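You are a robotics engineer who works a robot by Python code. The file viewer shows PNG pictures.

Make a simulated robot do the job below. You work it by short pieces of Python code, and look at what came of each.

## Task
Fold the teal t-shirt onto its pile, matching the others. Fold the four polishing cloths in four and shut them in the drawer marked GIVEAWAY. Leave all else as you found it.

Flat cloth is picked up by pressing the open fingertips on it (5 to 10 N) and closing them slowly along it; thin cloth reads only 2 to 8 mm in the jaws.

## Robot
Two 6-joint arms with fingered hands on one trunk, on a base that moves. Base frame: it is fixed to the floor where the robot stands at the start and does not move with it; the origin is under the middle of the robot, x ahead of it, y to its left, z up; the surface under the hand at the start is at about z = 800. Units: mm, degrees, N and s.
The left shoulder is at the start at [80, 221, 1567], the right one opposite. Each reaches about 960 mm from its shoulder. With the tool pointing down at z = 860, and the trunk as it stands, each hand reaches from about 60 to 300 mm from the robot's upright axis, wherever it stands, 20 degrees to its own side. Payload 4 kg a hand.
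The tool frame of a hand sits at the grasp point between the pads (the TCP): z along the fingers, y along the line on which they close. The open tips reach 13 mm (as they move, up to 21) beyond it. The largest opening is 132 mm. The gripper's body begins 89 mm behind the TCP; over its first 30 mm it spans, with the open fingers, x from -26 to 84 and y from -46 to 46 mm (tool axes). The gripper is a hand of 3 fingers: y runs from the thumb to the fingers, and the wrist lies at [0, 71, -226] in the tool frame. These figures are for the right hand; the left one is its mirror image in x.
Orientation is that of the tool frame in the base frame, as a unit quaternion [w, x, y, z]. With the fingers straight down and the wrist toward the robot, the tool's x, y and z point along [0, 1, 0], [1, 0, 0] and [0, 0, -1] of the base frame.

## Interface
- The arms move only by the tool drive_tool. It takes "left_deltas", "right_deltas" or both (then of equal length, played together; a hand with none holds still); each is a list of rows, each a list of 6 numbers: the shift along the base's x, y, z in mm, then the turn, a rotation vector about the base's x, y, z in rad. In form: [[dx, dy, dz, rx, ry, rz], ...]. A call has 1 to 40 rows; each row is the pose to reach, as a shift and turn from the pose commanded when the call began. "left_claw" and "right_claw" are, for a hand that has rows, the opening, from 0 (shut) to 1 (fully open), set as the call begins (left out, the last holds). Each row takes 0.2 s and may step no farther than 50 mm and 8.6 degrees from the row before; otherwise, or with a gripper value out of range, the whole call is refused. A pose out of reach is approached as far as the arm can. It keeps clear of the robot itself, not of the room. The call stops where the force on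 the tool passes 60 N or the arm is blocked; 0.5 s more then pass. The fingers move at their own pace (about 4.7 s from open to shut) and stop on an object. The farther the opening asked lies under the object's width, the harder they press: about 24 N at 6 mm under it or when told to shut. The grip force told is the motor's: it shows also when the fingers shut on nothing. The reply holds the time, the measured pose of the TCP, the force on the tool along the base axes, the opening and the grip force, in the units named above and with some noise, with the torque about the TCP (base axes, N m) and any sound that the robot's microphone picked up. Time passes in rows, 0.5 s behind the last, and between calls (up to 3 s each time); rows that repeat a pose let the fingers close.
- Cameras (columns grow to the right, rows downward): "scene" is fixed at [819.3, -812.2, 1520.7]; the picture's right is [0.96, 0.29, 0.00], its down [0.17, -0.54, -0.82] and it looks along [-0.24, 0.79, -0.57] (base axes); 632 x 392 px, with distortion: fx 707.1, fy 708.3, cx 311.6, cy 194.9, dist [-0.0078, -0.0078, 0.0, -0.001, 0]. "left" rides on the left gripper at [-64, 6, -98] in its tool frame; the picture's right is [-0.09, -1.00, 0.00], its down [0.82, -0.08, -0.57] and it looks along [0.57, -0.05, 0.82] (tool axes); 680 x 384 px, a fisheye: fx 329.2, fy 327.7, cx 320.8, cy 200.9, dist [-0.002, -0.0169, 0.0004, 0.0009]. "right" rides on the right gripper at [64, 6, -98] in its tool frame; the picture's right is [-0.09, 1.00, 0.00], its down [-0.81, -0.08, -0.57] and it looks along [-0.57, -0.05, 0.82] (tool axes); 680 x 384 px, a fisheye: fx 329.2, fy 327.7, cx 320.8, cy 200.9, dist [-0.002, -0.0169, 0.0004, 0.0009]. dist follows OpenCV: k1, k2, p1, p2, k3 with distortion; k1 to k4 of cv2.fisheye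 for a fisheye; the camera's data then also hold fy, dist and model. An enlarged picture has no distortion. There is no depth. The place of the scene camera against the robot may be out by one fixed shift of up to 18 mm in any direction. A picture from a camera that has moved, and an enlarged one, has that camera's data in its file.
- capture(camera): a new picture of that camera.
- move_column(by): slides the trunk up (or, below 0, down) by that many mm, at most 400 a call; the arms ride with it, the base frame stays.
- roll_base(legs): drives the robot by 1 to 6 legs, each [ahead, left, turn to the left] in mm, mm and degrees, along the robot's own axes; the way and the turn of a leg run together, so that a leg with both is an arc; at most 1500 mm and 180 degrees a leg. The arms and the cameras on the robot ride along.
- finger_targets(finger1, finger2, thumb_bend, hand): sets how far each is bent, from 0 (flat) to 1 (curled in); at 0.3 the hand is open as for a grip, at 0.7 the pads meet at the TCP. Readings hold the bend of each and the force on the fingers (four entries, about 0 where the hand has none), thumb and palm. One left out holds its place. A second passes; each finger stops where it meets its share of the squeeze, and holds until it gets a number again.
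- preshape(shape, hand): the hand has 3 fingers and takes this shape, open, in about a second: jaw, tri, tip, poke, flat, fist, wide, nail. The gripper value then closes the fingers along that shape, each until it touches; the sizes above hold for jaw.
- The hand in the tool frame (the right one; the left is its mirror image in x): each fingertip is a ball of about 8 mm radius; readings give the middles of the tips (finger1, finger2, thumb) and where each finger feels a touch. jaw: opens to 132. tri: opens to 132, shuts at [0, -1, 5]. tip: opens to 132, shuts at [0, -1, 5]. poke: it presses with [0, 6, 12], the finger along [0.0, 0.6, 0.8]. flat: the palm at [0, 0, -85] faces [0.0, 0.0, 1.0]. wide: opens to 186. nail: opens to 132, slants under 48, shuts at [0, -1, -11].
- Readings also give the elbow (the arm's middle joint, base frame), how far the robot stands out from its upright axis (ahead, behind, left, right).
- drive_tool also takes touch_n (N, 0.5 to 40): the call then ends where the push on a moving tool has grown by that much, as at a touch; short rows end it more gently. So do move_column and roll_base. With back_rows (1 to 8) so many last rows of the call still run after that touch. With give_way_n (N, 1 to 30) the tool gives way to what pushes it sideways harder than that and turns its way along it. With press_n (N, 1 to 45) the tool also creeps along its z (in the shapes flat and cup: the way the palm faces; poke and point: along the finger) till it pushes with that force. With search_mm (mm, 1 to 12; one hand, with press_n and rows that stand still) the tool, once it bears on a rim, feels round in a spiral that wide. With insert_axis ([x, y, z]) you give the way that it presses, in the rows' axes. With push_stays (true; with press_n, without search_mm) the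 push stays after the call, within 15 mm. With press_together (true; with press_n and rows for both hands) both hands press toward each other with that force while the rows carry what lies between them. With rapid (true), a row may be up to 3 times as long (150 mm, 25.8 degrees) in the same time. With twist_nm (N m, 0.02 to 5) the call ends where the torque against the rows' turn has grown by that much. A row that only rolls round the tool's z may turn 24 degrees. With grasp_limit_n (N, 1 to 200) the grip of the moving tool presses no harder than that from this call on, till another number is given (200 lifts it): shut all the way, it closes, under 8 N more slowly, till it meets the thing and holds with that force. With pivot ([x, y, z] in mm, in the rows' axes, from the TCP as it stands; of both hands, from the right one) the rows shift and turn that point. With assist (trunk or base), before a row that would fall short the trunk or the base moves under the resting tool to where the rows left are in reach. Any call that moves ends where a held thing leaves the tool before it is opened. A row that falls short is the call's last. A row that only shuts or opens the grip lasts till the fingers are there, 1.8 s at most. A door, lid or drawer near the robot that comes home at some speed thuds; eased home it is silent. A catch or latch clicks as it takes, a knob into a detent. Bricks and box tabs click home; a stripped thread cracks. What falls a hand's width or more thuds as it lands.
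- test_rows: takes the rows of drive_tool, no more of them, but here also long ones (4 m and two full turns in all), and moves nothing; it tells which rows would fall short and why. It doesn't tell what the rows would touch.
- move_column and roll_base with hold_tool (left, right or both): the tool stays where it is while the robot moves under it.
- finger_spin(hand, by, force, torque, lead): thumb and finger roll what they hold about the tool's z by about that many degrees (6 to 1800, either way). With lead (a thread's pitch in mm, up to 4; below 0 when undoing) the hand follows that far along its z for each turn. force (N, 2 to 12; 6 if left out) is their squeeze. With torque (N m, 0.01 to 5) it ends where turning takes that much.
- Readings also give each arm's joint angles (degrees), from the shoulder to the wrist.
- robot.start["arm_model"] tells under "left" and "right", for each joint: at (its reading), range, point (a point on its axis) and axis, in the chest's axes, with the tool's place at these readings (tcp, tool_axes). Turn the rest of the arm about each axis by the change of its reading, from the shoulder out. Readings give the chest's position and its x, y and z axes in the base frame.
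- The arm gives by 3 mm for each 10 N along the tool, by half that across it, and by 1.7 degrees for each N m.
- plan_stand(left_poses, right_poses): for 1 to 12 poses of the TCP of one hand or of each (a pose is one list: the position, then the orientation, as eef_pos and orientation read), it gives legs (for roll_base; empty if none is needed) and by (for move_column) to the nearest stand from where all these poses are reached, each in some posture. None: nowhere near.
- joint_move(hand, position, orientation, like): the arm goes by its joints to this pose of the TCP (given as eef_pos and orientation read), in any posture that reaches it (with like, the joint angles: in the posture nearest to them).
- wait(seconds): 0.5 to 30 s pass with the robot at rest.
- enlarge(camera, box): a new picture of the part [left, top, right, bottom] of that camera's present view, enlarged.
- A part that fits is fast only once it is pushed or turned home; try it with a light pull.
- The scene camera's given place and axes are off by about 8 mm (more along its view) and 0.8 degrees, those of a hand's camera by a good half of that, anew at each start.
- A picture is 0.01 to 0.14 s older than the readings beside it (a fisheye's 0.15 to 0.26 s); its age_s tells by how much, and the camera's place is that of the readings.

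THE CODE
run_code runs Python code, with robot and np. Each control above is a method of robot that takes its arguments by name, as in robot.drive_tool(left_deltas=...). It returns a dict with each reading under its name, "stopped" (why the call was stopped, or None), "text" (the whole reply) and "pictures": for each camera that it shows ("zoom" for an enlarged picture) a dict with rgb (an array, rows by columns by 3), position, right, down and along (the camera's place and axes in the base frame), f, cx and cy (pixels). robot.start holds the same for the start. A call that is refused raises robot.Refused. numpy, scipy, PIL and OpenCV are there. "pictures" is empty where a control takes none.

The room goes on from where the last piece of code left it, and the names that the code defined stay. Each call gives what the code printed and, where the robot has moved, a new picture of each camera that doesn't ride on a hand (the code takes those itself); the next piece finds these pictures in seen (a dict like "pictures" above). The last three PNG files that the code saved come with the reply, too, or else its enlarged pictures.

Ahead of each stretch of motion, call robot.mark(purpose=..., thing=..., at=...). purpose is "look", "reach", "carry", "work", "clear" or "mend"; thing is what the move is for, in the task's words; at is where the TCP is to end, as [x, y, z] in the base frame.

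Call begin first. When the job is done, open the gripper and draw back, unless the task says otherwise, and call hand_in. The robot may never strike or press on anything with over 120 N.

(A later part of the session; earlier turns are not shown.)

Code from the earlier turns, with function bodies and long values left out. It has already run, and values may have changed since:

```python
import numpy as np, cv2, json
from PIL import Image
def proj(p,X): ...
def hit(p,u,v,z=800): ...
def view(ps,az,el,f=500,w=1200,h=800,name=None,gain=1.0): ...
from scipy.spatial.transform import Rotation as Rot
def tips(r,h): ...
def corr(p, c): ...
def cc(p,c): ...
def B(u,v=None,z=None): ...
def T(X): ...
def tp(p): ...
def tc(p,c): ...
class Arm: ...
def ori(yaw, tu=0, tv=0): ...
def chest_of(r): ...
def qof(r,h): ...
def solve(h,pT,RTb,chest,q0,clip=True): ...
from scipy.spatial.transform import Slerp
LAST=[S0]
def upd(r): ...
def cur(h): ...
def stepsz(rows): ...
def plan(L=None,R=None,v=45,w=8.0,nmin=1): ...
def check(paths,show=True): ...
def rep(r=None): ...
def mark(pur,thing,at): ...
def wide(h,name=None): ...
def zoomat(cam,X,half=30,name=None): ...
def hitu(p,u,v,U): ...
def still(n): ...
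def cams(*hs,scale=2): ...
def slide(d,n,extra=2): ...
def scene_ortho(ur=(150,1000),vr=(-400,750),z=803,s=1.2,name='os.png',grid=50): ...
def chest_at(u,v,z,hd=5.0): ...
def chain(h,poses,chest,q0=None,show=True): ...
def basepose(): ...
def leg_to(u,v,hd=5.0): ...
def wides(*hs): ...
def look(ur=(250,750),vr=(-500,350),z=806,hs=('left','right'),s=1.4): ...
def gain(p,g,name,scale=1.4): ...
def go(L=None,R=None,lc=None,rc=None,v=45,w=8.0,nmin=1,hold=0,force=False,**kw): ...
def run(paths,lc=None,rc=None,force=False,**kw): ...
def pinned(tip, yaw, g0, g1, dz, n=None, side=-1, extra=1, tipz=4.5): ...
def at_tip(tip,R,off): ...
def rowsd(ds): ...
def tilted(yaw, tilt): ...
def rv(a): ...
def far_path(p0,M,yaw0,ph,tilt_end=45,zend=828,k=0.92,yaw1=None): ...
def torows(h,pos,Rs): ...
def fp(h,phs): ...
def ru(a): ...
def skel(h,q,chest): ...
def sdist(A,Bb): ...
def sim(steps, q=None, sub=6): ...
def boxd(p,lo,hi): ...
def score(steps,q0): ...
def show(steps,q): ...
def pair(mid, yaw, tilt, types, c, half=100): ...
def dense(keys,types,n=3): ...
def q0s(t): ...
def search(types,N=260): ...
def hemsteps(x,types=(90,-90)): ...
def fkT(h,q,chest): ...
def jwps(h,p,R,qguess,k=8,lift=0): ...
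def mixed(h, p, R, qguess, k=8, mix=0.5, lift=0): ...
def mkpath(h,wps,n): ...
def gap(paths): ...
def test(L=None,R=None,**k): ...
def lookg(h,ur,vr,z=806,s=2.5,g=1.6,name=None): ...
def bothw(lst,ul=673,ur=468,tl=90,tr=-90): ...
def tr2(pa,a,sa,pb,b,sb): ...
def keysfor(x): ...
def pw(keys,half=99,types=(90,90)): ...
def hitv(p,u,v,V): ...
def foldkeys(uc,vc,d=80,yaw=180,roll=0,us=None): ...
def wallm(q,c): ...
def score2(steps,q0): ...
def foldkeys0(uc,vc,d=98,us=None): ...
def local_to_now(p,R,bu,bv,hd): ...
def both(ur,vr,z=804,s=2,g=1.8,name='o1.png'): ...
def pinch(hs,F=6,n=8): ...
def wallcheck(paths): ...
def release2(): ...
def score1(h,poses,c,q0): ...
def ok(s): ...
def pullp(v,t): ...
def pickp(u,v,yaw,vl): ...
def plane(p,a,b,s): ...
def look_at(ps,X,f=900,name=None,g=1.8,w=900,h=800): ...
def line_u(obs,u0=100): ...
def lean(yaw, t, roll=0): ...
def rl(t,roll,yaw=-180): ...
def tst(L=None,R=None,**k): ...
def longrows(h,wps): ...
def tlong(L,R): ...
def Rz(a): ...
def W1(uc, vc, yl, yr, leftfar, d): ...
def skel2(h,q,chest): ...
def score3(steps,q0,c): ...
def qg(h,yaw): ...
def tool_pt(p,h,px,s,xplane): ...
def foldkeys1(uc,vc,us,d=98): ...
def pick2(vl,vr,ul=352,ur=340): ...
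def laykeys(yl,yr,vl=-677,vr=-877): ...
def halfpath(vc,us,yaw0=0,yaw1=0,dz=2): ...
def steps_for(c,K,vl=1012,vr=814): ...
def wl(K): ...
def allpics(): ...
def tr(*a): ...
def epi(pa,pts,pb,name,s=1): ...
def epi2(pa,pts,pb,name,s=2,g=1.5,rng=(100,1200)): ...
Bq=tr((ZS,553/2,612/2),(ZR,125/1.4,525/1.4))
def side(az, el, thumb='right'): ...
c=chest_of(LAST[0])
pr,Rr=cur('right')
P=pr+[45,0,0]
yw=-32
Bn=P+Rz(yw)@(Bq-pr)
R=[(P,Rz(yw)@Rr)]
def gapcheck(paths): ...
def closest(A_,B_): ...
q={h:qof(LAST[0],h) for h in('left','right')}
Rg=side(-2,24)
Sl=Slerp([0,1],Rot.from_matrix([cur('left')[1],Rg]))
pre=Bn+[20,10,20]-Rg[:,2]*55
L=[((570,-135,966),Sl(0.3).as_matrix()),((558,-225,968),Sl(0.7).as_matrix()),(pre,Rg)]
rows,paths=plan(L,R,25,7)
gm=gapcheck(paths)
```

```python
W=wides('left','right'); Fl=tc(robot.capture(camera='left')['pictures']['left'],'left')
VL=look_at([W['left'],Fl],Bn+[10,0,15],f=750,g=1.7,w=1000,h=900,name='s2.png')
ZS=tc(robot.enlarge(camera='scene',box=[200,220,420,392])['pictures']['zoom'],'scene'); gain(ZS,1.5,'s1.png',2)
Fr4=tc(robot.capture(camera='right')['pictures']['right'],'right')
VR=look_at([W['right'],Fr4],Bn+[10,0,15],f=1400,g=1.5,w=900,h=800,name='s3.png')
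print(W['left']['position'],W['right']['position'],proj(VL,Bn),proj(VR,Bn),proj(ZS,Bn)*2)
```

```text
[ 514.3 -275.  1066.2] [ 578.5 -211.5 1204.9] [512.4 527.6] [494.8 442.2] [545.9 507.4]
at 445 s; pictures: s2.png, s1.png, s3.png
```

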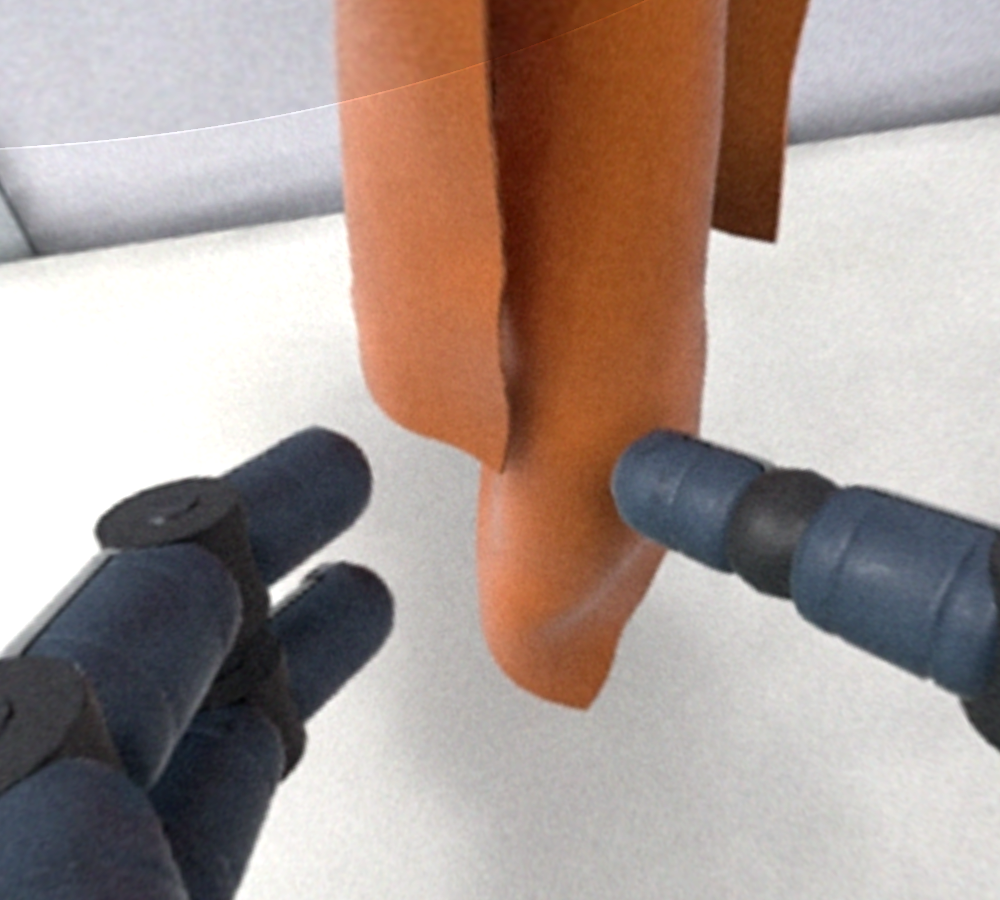

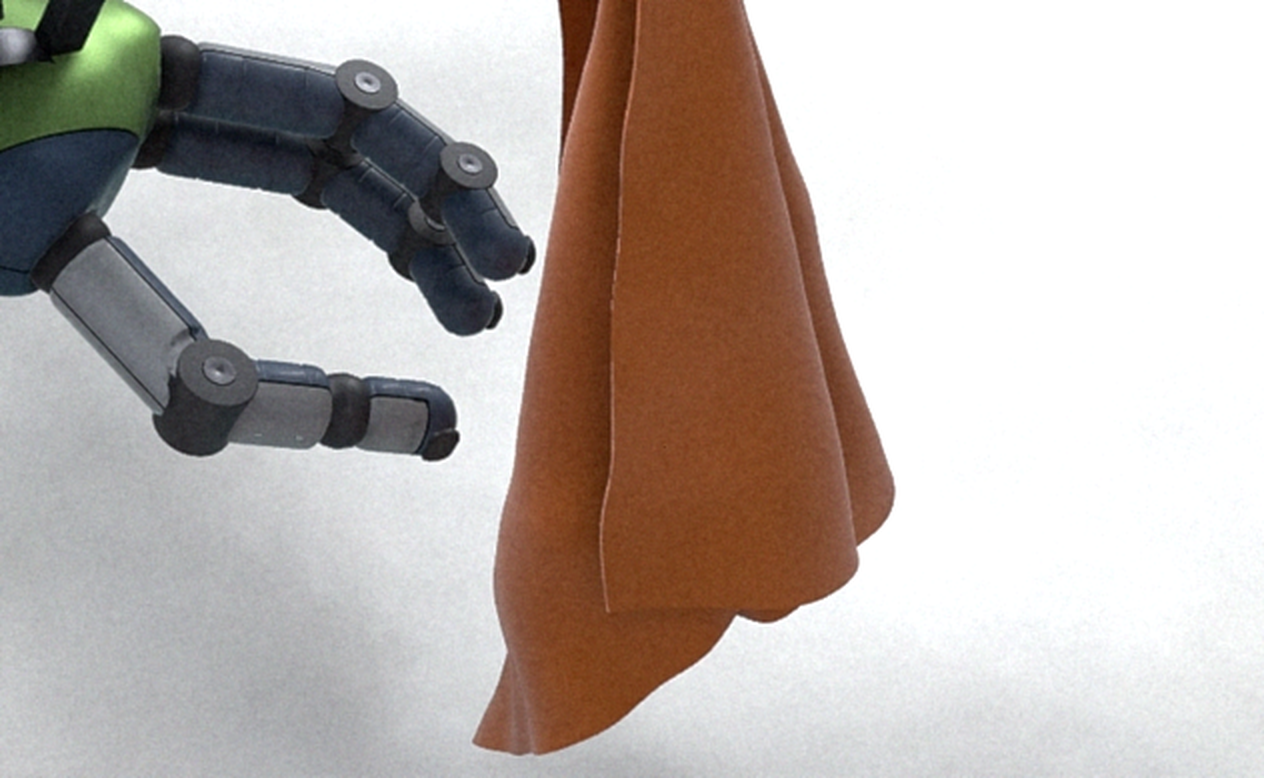

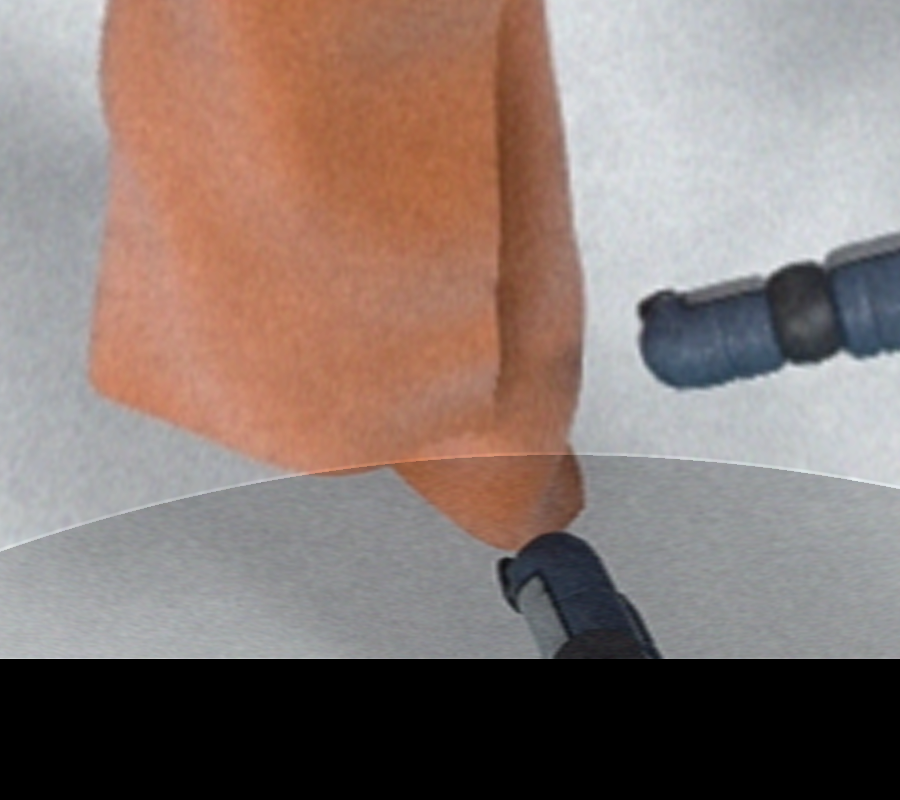

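```python
ZR=tc(robot.enlarge(camera='right',box=[0,130,80,230])['pictures']['zoom'],'right')
ZL=tc(zoomat('left',Bn+[5,0,20],half=75),'left'); gain(ZL,1.8,'s2.png',1.3)
epi2(VL,[(502,472),(505,280),(440,438),(390,415),(587,710),(776,241)],ZR,'s1.png',s=1.4,g=1.6,rng=(100,350))
tr((VL,587,710),(ZS,473/2,742/2)); tr((VL,776,241),(ZS,608/2,612/2))
tr((VL,502,472),(VR,488,440))
```

```text
[ 587.6 -321.   857.7] [0.3 0.3]
[ 635.4 -372.5  971. ] [0.1 0.1]
[ 604.8 -299.1  949.2] [2.1 2.1]
at 445 s; pictures: s2.png, s1.png
```

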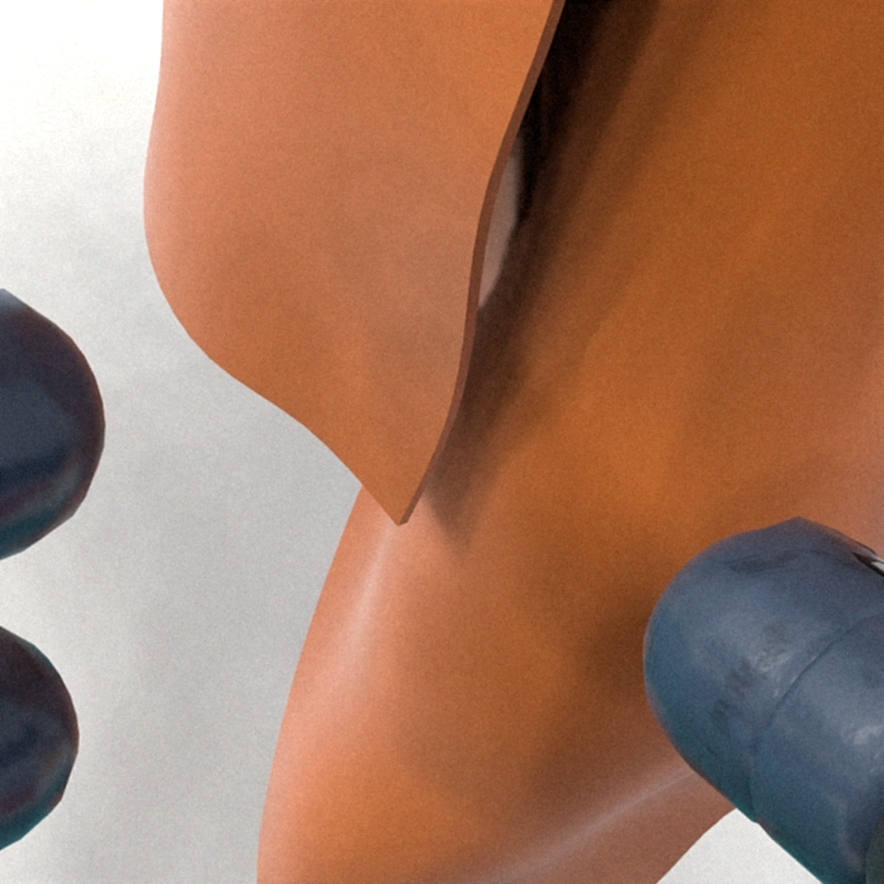

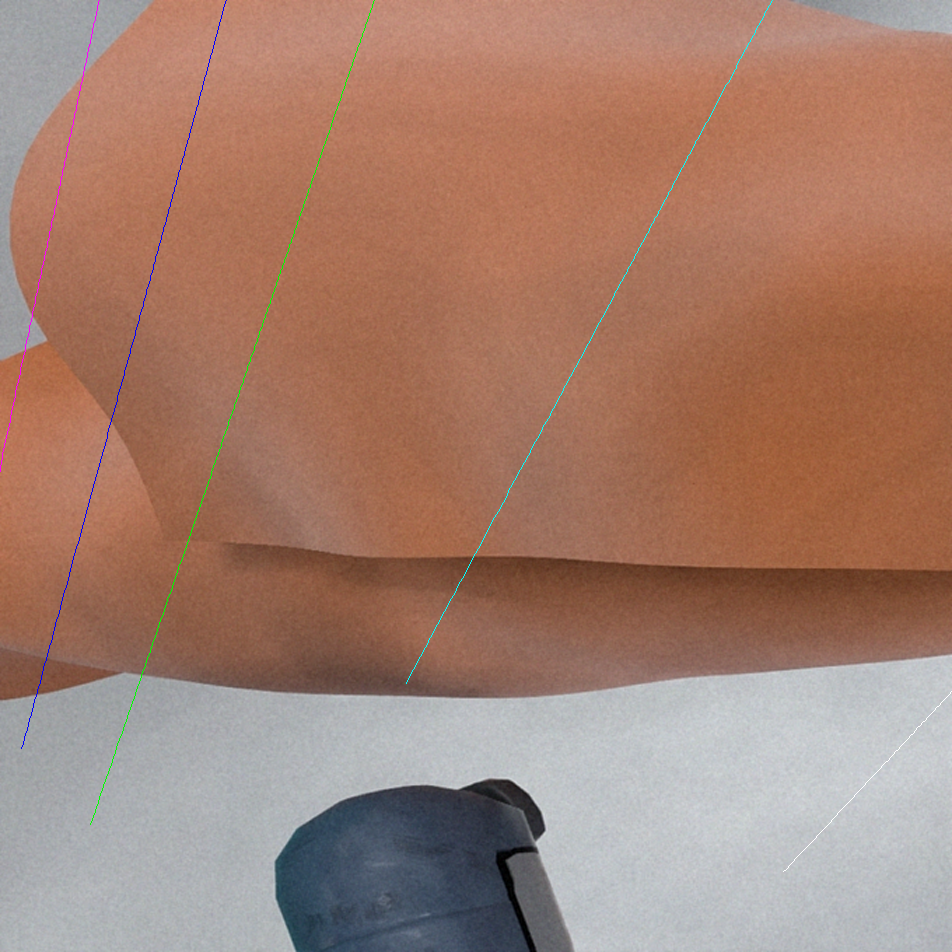

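```python
tr((VL,502,472),(ZR,166/1.4,540/1.4)); tr((VL,440,438),(ZR,110/1.4,422/1.4)); tr((VL,390,415),(ZR,33/1.4,316/1.4)); tr((VL,505,280),(ZR,473/1.4,556/1.4))
L=[((598,-291,968),Rg),((620,-281,963),Rg)]
go(L,None,lc=0.18,v=10,nmin=6)
W=wides('left'); Fl=tc(robot.capture(camera='left')['pictures']['left'],'left')
VL=look_at([W['left'],Fl],Bn+[10,0,25],f=750,g=1.7,w=1000,h=900,name='s2.png')
ZR=tc(robot.enlarge(camera='right',box=[0,110,110,250])['pictures']['zoom'],'right'); gain(ZR,1.6,'s3.png',1.3)
```

```text
[ 604.1 -300.2  950.9] [0.7 0.7]
[ 613.5 -290.5  954.3] [0. 0.]
[ 620.8 -282.   956. ] [0. 0.]
[ 605.6 -301.6  995.9] [0. 0.]
t 446.7 stopped None base [76.4, -190.4, 4.6] chest [72.8, -186.9, 1515.6]
  left [ 619.3 -280.6  961.9] y ['0.03', '1.00', '0.01'] z ['0.91', '-0.03', '-0.41'] F [0.0, -1.4, 2.8] gap 23.2 grip 0.1 q [-39.  -1.  83.  23. -11.  81.]
  right [ 625.  -318.  1175.6] y ['0.20', '-0.14', '0.97'] z ['0.81', '-0.54', '-0.24'] F [-1.1, -0.3, -0.2] gap 0.0 grip 15.0 q [ -33.    6.  117.  -34. -104.   53.]
at 448 s; pictures: scene, s2.png, s3.png
```

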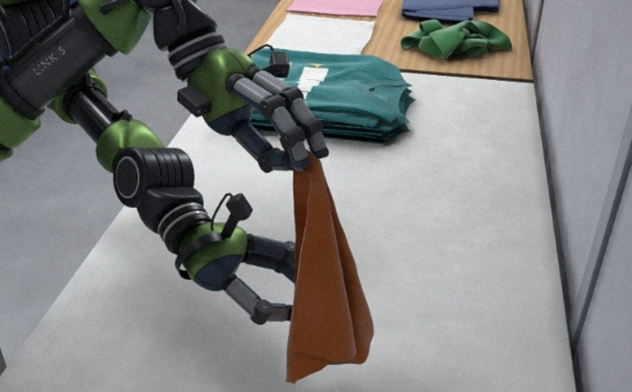

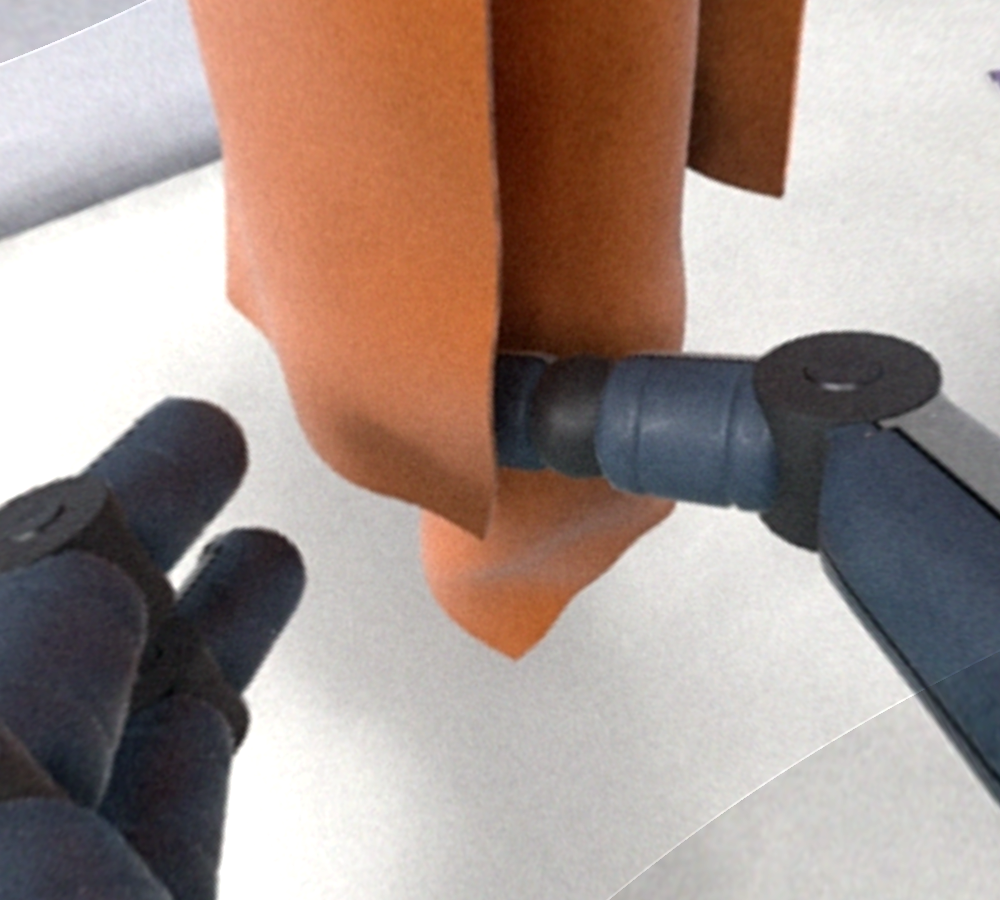

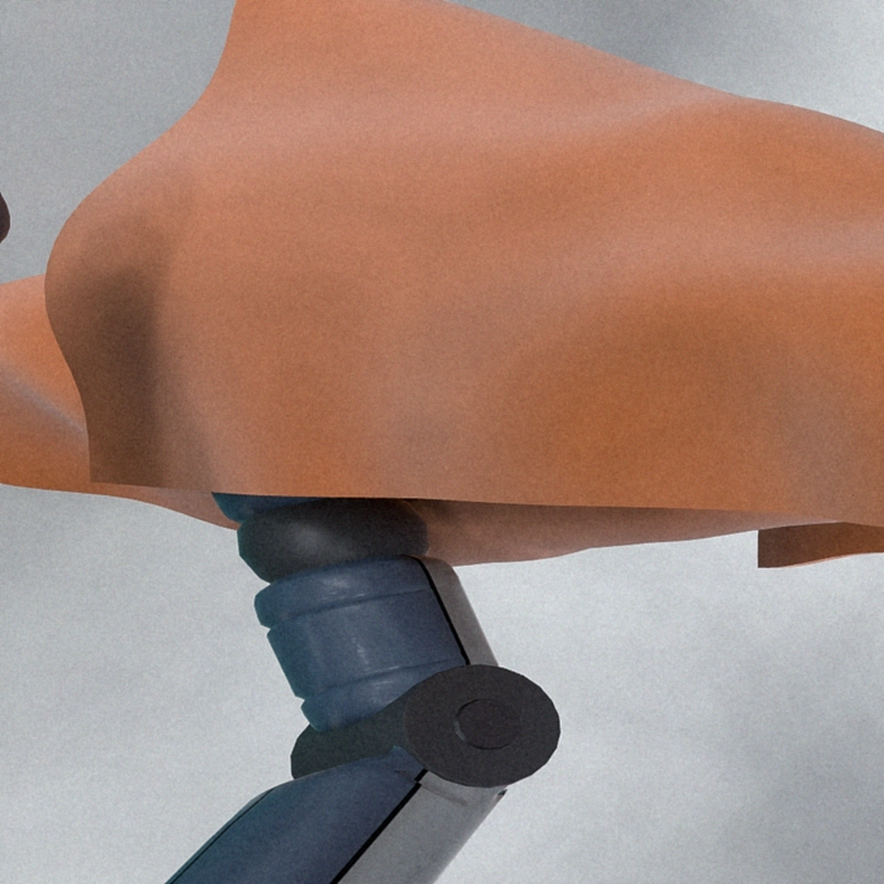

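```python
tr((VL,486,539),(ZR,91/1.3,481/1.3)); print(T(tips(LAST[0],'left')).round(1))
go([((622,-281,974),Rg)],None,v=8,nmin=2)
r=upd(robot.drive_tool(left_deltas=slide([0,-4,0],3,3),left_claw=0,grasp_limit_n=15)); rep(r); print(r['left_fingertips'])
W=wides('left'); Fl=tc(robot.capture(camera='left')['pictures']['left'],'left')
VL=look_at([W['left'],Fl],Bn+[10,0,35],f=750,g=1.7,w=1000,h=900,name='s2.png')
ZR=tc(robot.enlarge(camera='right',box=[0,110,110,250])['pictures']['zoom'],'right'); gain(ZR,1.6,'s3.png',1.3)
```

```text
[ 602.9 -292.4  954.7] [0. 0.]
[[ 629.2 -261.8  971.2]
 [ 619.6 -261.1  949.3]
 [ 622.5 -301.6  960.4]]
t 448.8 stopped None base [76.4, -190.4, 4.6] chest [72.7, -186.9, 1515.6]
  left [ 622.2 -281.   974.5] y ['0.04', '1.00', '-0.00'] z ['0.91', '-0.04', '-0.40'] F [0.9, -0.9, 2.2] gap 23.2 grip 0.1 q [-39.  -2.  86.  25. -13.  79.]
  right [ 625.  -317.9 1175.6] y ['0.20', '-0.14', '0.97'] z ['0.81', '-0.54', '-0.24'] F [-1.3, 0.1, -0.5] gap 0.0 grip 14.8 q [ -33.    6.  117.  -34. -104.   53.]
t 450.5 stopped None base [76.4, -190.4, 4.6] chest [72.7, -187.0, 1515.6]
  left [ 622.5 -285.2  974.9] y ['0.04', '1.00', '-0.00'] z ['0.91', '-0.04', '-0.40'] F [0.6, -0.6, 2.0] gap 0.0 grip 14.8 q [-39.  -1.  85.  23. -13.  81.]
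  right [ 625.  -318.  1175.6] y ['0.20', '-0.14', '0.97'] z ['0.81', '-0.54', '-0.24'] F [-1.3, 0.0, -0.5] gap 0.0 grip 15.3 q [ -33.    6.  117.  -34. -104.   53.]
[[-12.2, 4.7, 5.8], [11.8, 4.9, 7.0], [0.3, -5.2, 5.7]]
at 451 s; pictures: scene, s2.png, s3.png
```

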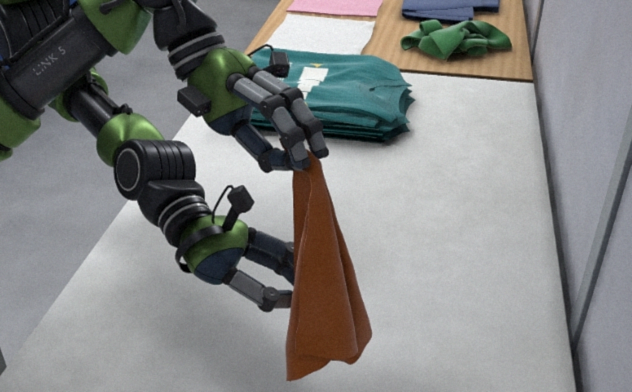

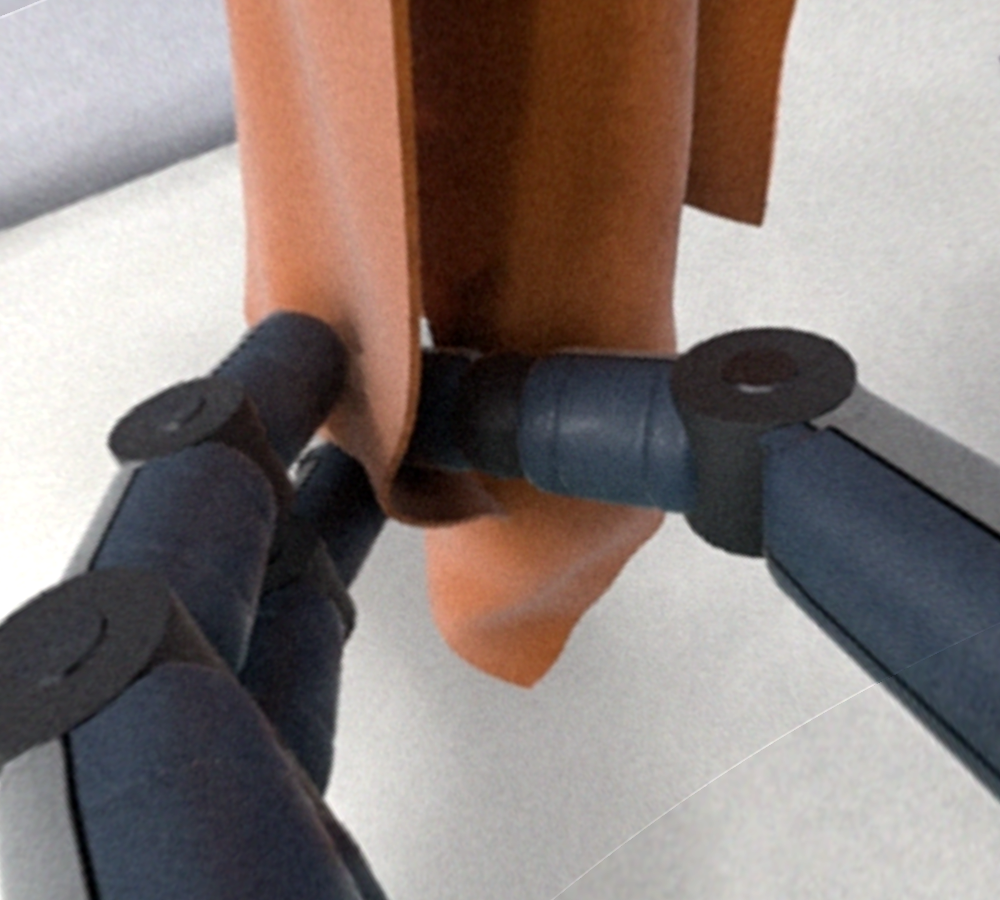

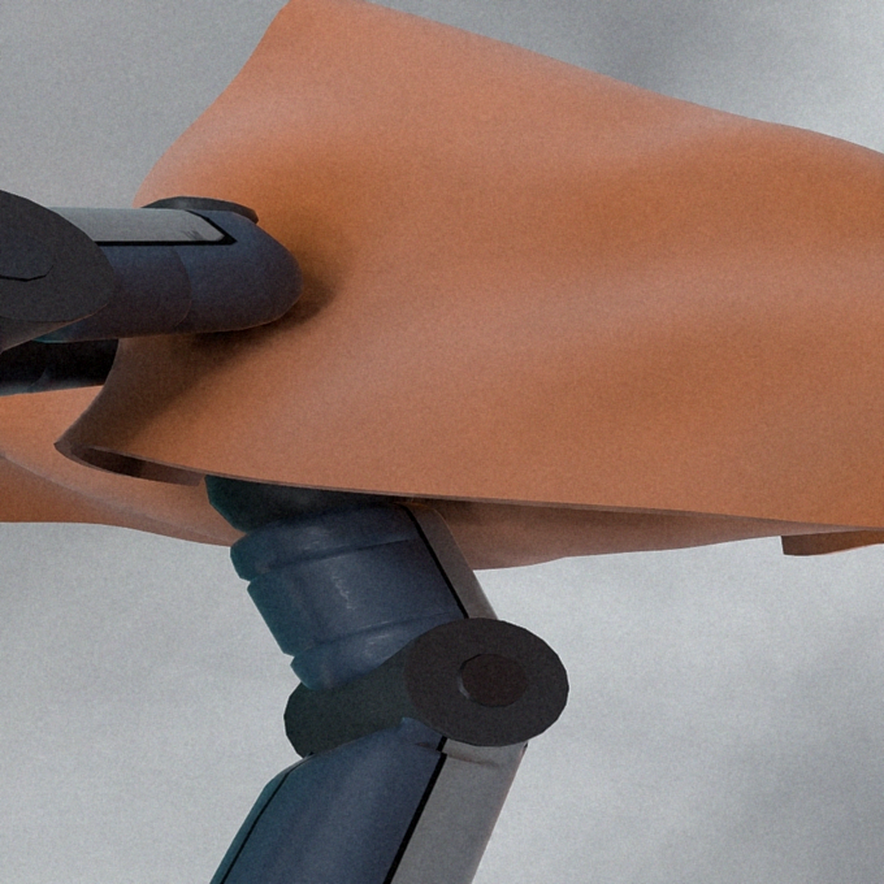

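```python
pl,Rl=cur('left'); pr,Rr=cur('right')
def spread(pr1,tilt,sp,n=5,dmid=196):
    pl,Rl=cur('left'); pr,Rr=cur('right'); d0=pl-pr; D0=np.linalg.norm(d0); th0=np.arctan2(d0[1],-d0[2])
    SL=Slerp([0,1],Rot.from_matrix([Rl,ori(0,tilt)])); SR=Slerp([0,1],Rot.from_matrix([Rr,ori(0,tilt)])); L=[];R=[]
    for i in range(1,n+1):
        f=i/n; th=th0+(np.pi/2-th0)*f; d=sp if i==n else dmid
        P=pr+(np.array(pr1)-pr)*np.array([f,f,f**1.4])
        L.append((P+[d0[0]*(1-f),d*np.sin(th),-d*np.cos(th)],SL(f).as_matrix(),f)); R.append((P,SR(min(1,f*1.3)).as_matrix(),f))
    return L,R
L,R=spread((480,-270,1062),68,200)
print(tst(L,R,v=22,w=6)); rows,paths=plan(L,R,22,6); check(paths); gm=gapcheck(paths); print(gm, np.linalg.norm(paths['left'][0]-paths['right'][0],axis=1).round())
assert gm>12
mark('work','orange polishing cloth',L[-1][0])
r=go(L,R,v=22,w=6); print(r['left_fingertips'],r['right_fingertips'])
```

```text
every row is in reach
left n 18 max err 0 min margin 15 q min [-38. -29.  86. -14. -79.  30.] max [-26.  -2. 132.  25. -15.  78.] end [-30. -29. 132. -14. -79.  30.]
right n 18 max err 0 min margin 12 q min [ -41.  -24.  117.  -33. -103.   32.] max [-33.   5. 132. -15. -84.  52.] end [-41. -24. 130. -18. -84.  39.]
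21.35237313465865 [202. 200. 198. 196. 196. 196. 196. 196. 196. 196. 196. 196. 196. 196. 197. 198. 199. 200.]
t 455.8 stopped None base [76.4, -190.4, 4.6] chest [70.8, -186.9, 1515.6]
  left [ 480.1  -70.8 1061.6] y ['0.37', '0.01', '0.93'] z ['0.93', '0.00', '-0.37'] F [0.5, -1.0, 2.1] gap 0.0 grip 14.7 q [-31. -30. 133. -15. -79.  32.]
  right [ 479.5 -270.8 1061.7] y ['0.37', '-0.01', '0.93'] z ['0.93', '0.00', '-0.37'] F [-0.8, -1.1, 0.2] gap 0.0 grip 15.2 q [-41. -25. 130. -18. -83.  40.]
[[-12.3, 3.7, 5.7], [11.8, 4.9, 7.0], [0.4, -3.7, 4.6]] [[11.9, 4.8, 5.6], [-12.3, 4.6, 5.8], [0.0, -4.0, 5.1]]
at 456 s; pictures: scene
```

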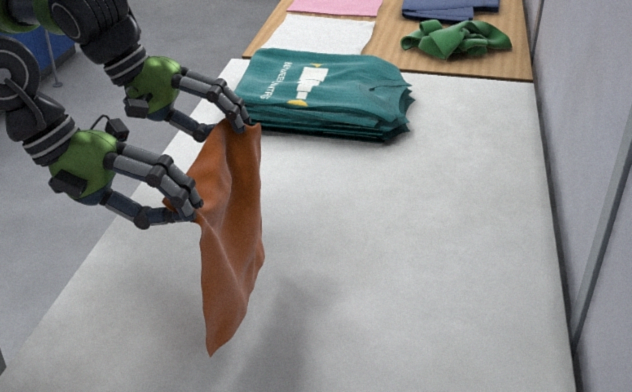

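```python
ZS=tc(robot.enlarge(camera='scene',box=[110,100,350,370])['pictures']['zoom'],'scene'); gain(ZS,1.5,'s1.png',2)
W=wides('left','right'); Fl=tc(robot.capture(camera='left')['pictures']['left'],'left'); Fr4=tc(robot.capture(camera='right')['pictures']['right'],'right')
VL=view([W['left'],Fl],12,-42,f=430,w=900,h=900,gain=1.7); VR=view([W['right'],Fr4],-12,-42,f=430,w=900,h=900,gain=1.7)
Image.fromarray(np.hstack([VL['rgb'],VR['rgb']])).save('s2.png')
print(W['left']['position'],W['right']['position'])
```

```text
[ 398.6 -130.3 1110.8] [ 386.6 -207.4 1104. ]
at 457 s; pictures: s1.png, s2.png
```

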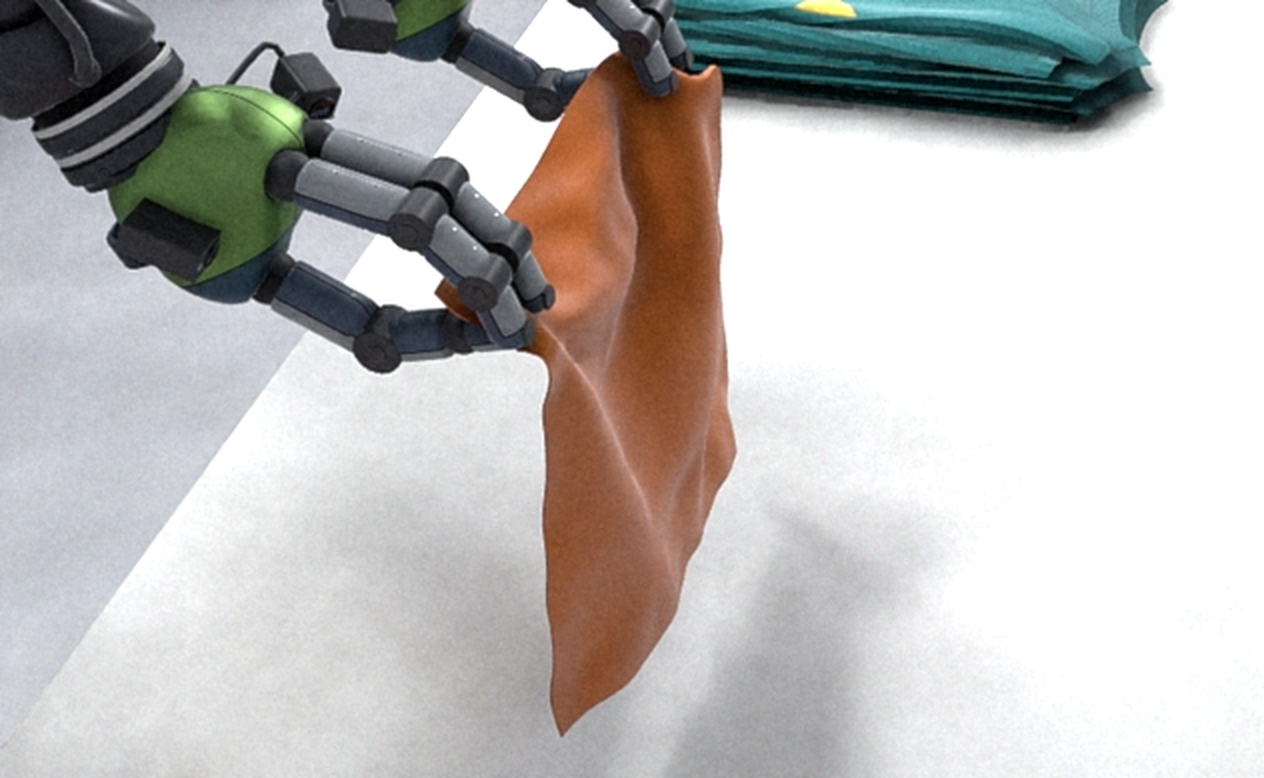

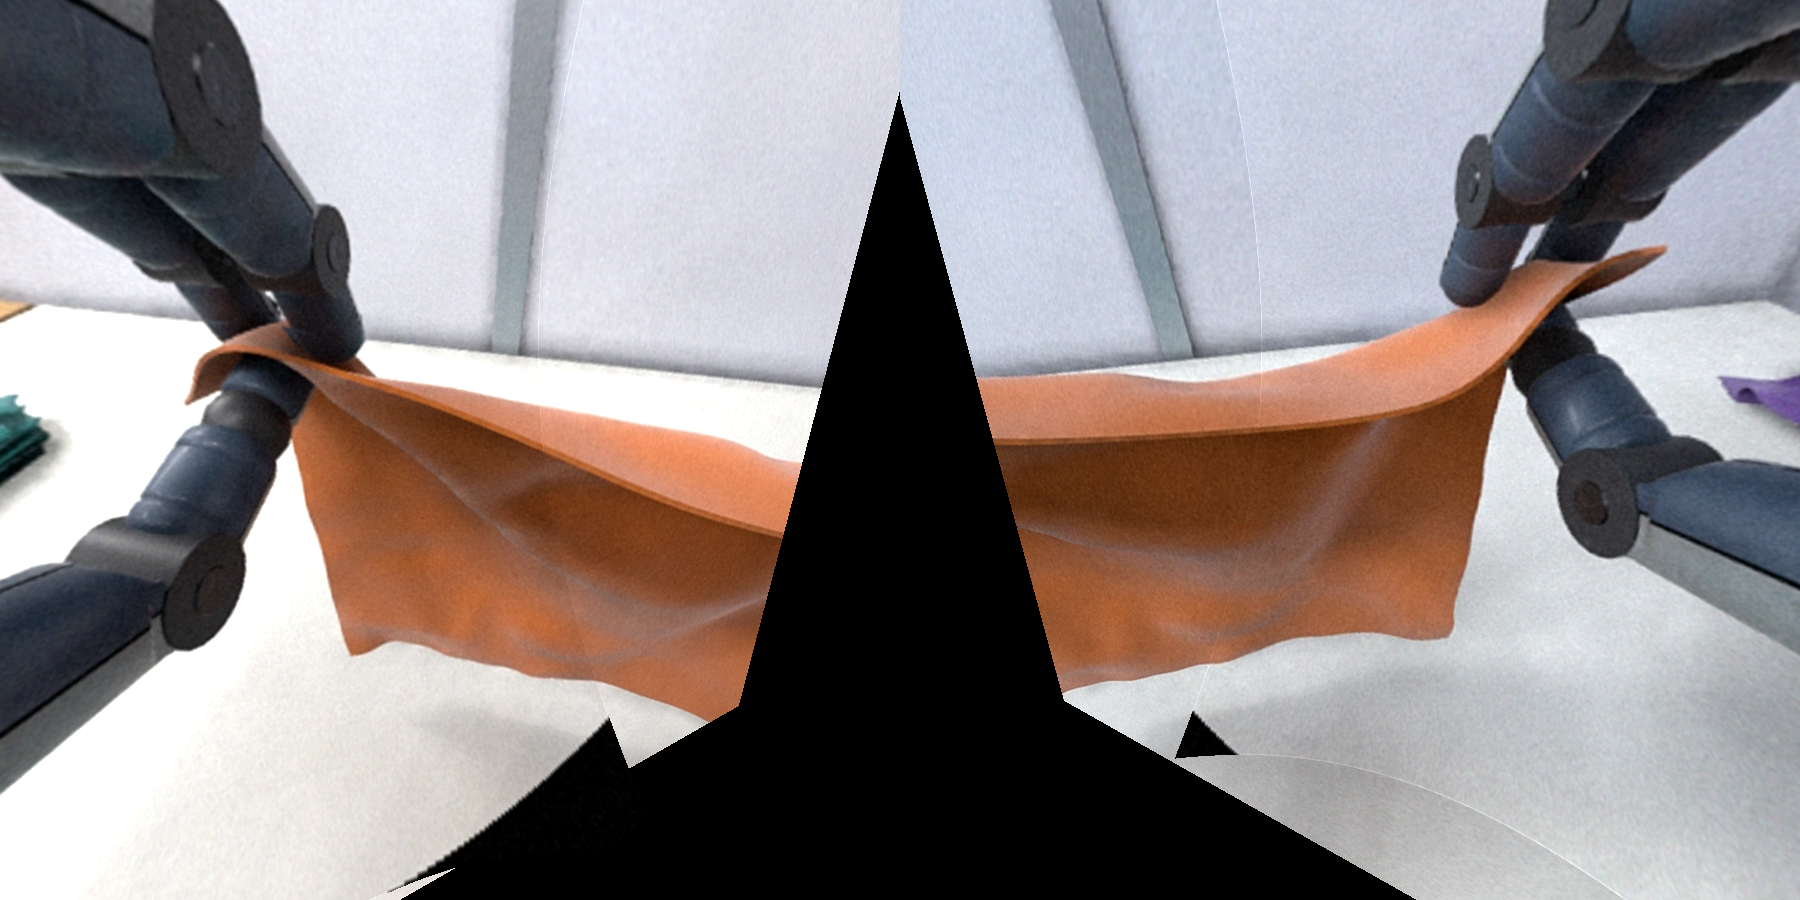

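```python
Cb=tr((ZS,562/2,736/2),(VR,552,636)); Db=tr((ZS,722/2,485/2),(VL,352,655)); print(hitu(VL,352,655,Db[0]), np.linalg.norm(Cb-Db))
At=tr((ZS,437/2,290/2),(VR,765,250))
epi2(VL,[(352,655),(190,403)],ZS,'s1.png',rng=(60,450))
for h in('left','right'): print(T(tips(r,h)).round(1).tolist())
```

```text
[ 488.7 -289.4  852. ] [2. 2.]
[503.2 -41.7 798.8] [8.8 8.8]
[503.2 -41.8 819.6] 253.76372733855615
[ 457.7 -281.3 1078.6] [1.3 1.3]
[[486.8, -83.1, 1062.9], [488.3, -59.0, 1063.5], [482.9, -70.4, 1056.5]]
[[486.5, -258.9, 1064.1], [486.6, -283.1, 1063.8], [482.8, -270.8, 1056.1]]
at 457 s; pictures: s1.png
```

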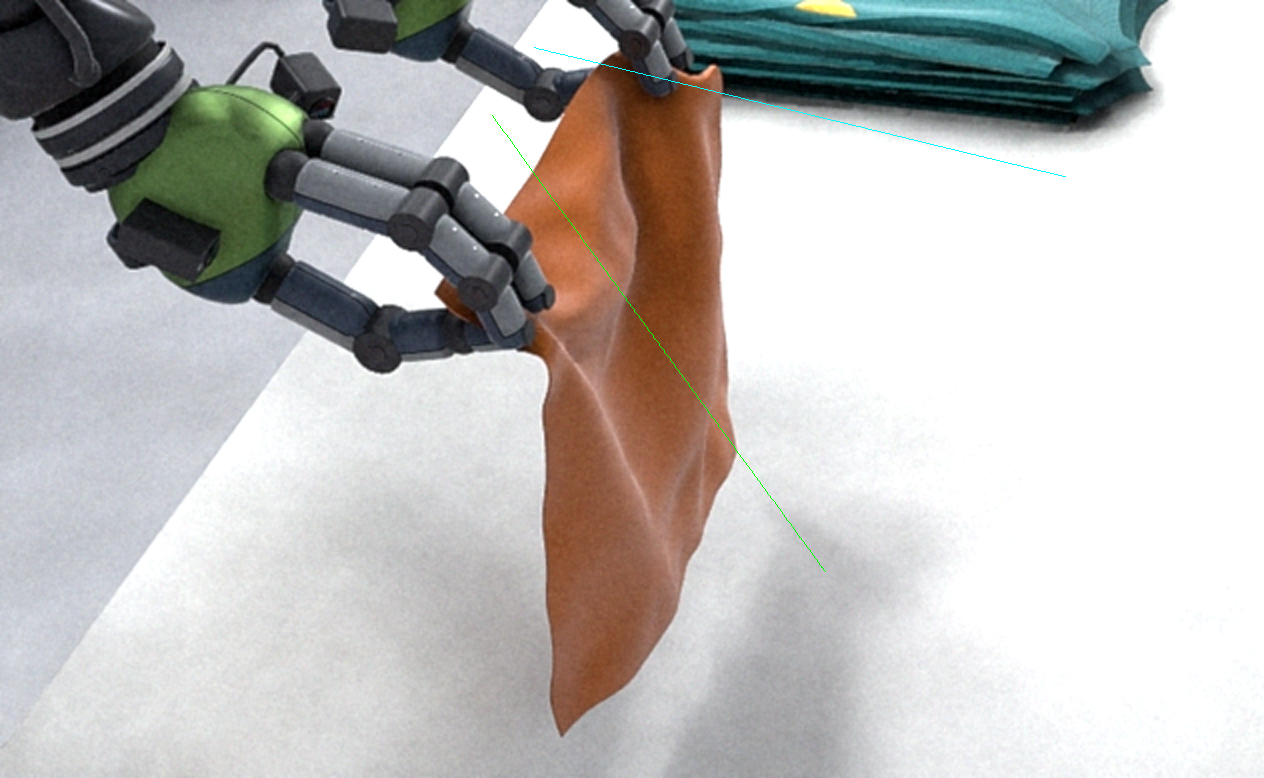

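```python
Db=tr((ZS,736/2,450/2),(VL,352,655)); print(np.linalg.norm(Cb-Db))
K=[(458,1043,69,0.6),(456,1018,68,1),(484,1000,64,1),(532,968,57,1),(586,928,49,1),(628,893,43,1)]
L=[((u,-70.5+9*f,z+19*f),ori(0,t)) for u,z,t,f in K]; R=[((u,-271,z),ori(0,t)) for u,z,t,f in K]
print(tst(L,R,v=18,w=6))
mark('work','orange polishing cloth',R[-1][0])
r=go(L,R,v=18,w=6); print(r['left_fingertips'],r['right_fingertips'])
ZS=tc(robot.enlarge(camera='scene',box=[150,180,420,392])['pictures']['zoom'],'scene'); gain(ZS,1.3,'s1.png',2)
W=both((420,720),(-330,0),z=802,s=2,g=1.4)
```

```text
[504.4 -40.8 816.1] [0.1 0.1]
251.6941072410192
every row is in reach
t 461.1 stopped None base [76.4, -190.4, 4.6] chest [73.5, -186.6, 1515.6]
  left [628.4 -60.6 911.1] y ['0.73', '-0.00', '0.68'] z ['0.68', '0.00', '-0.73'] F [-0.4, -0.7, 2.2] gap 0.0 grip 15.4 q [-13.   3.  91.  -1. -91.  13.]
  right [ 628.8 -270.   893. ] y ['0.73', '0.01', '0.68'] z ['0.68', '0.00', '-0.73'] F [-0.6, -0.3, -0.1] gap 0.0 grip 15.0 q [-20.   6.  84.  -1. -87.  20.]
[[-12.5, 4.8, 5.7], [11.8, 4.9, 7.0], [0.4, -3.7, 4.6]] [[11.9, 6.4, 5.7], [-12.3, 4.6, 5.8], [-0.5, -3.3, 5.0]]
at 461 s; pictures: scene, s1.png, o1.png
```

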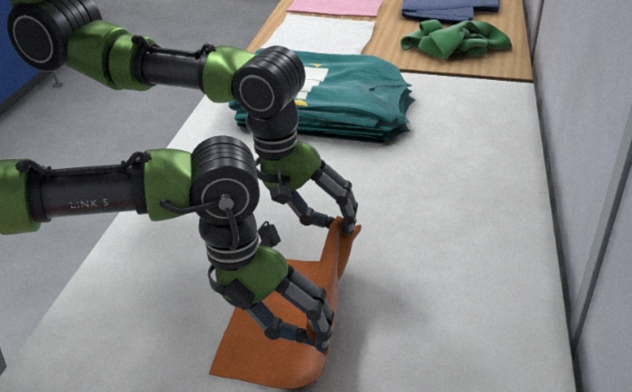

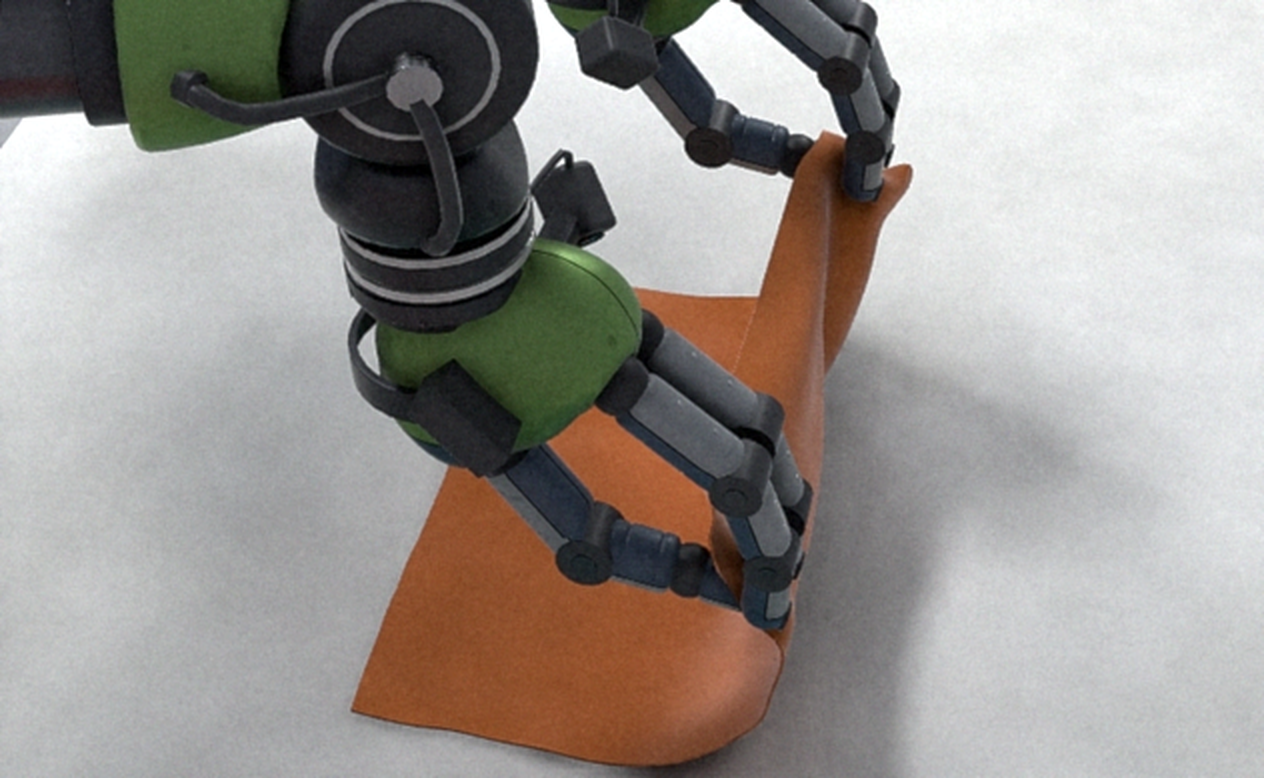

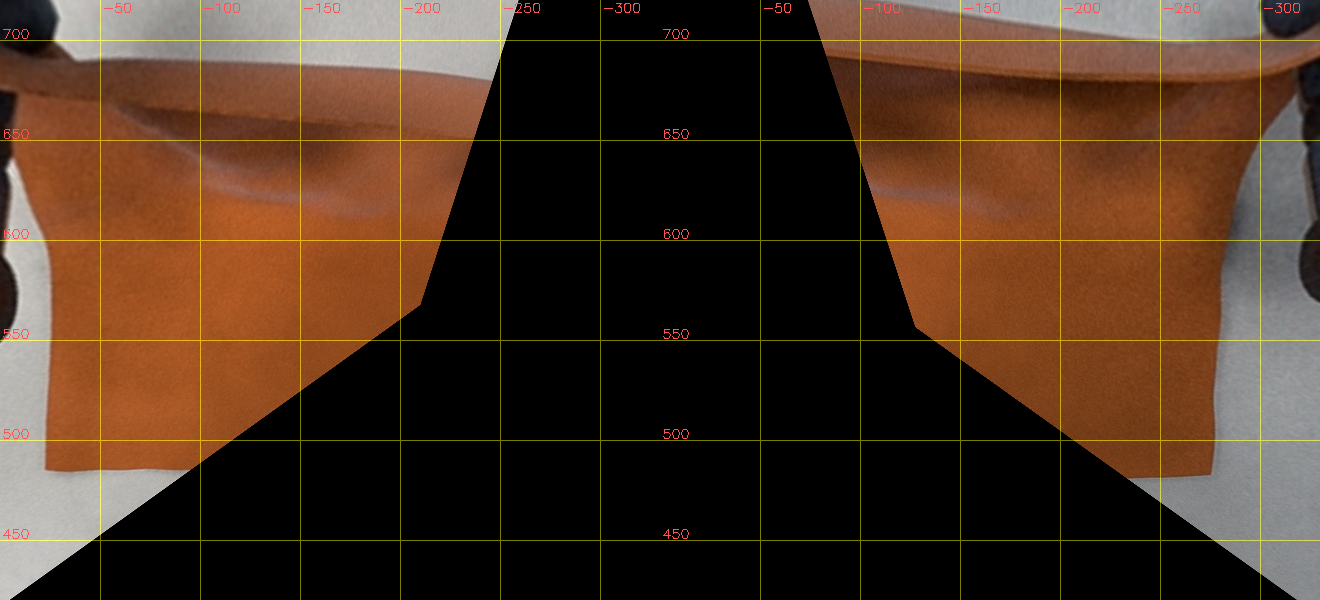

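```python
Fl=tc(robot.capture(camera='left')['pictures']['left'],'left'); Fr4=tc(robot.capture(camera='right')['pictures']['right'],'right')
VL=look_at([W['left'],Fl],cur('left')[0],f=700,g=1.7,w=800,h=700); VR=look_at([W['right'],Fr4],cur('right')[0],f=700,g=1.7,w=800,h=700)
Image.fromarray(np.hstack([VL['rgb'],VR['rgb']])).save('s2.png')
ZS2=tc(zoomat('scene',cur('left')[0],half=35),'scene'); gain(ZS2,1.5,'s1.png',1.6)
print(hit(ZS,352/2,711/2,802))
```

```text
[ 485.6 -274.5  802. ]
at 461 s; pictures: s2.png, s1.png
```

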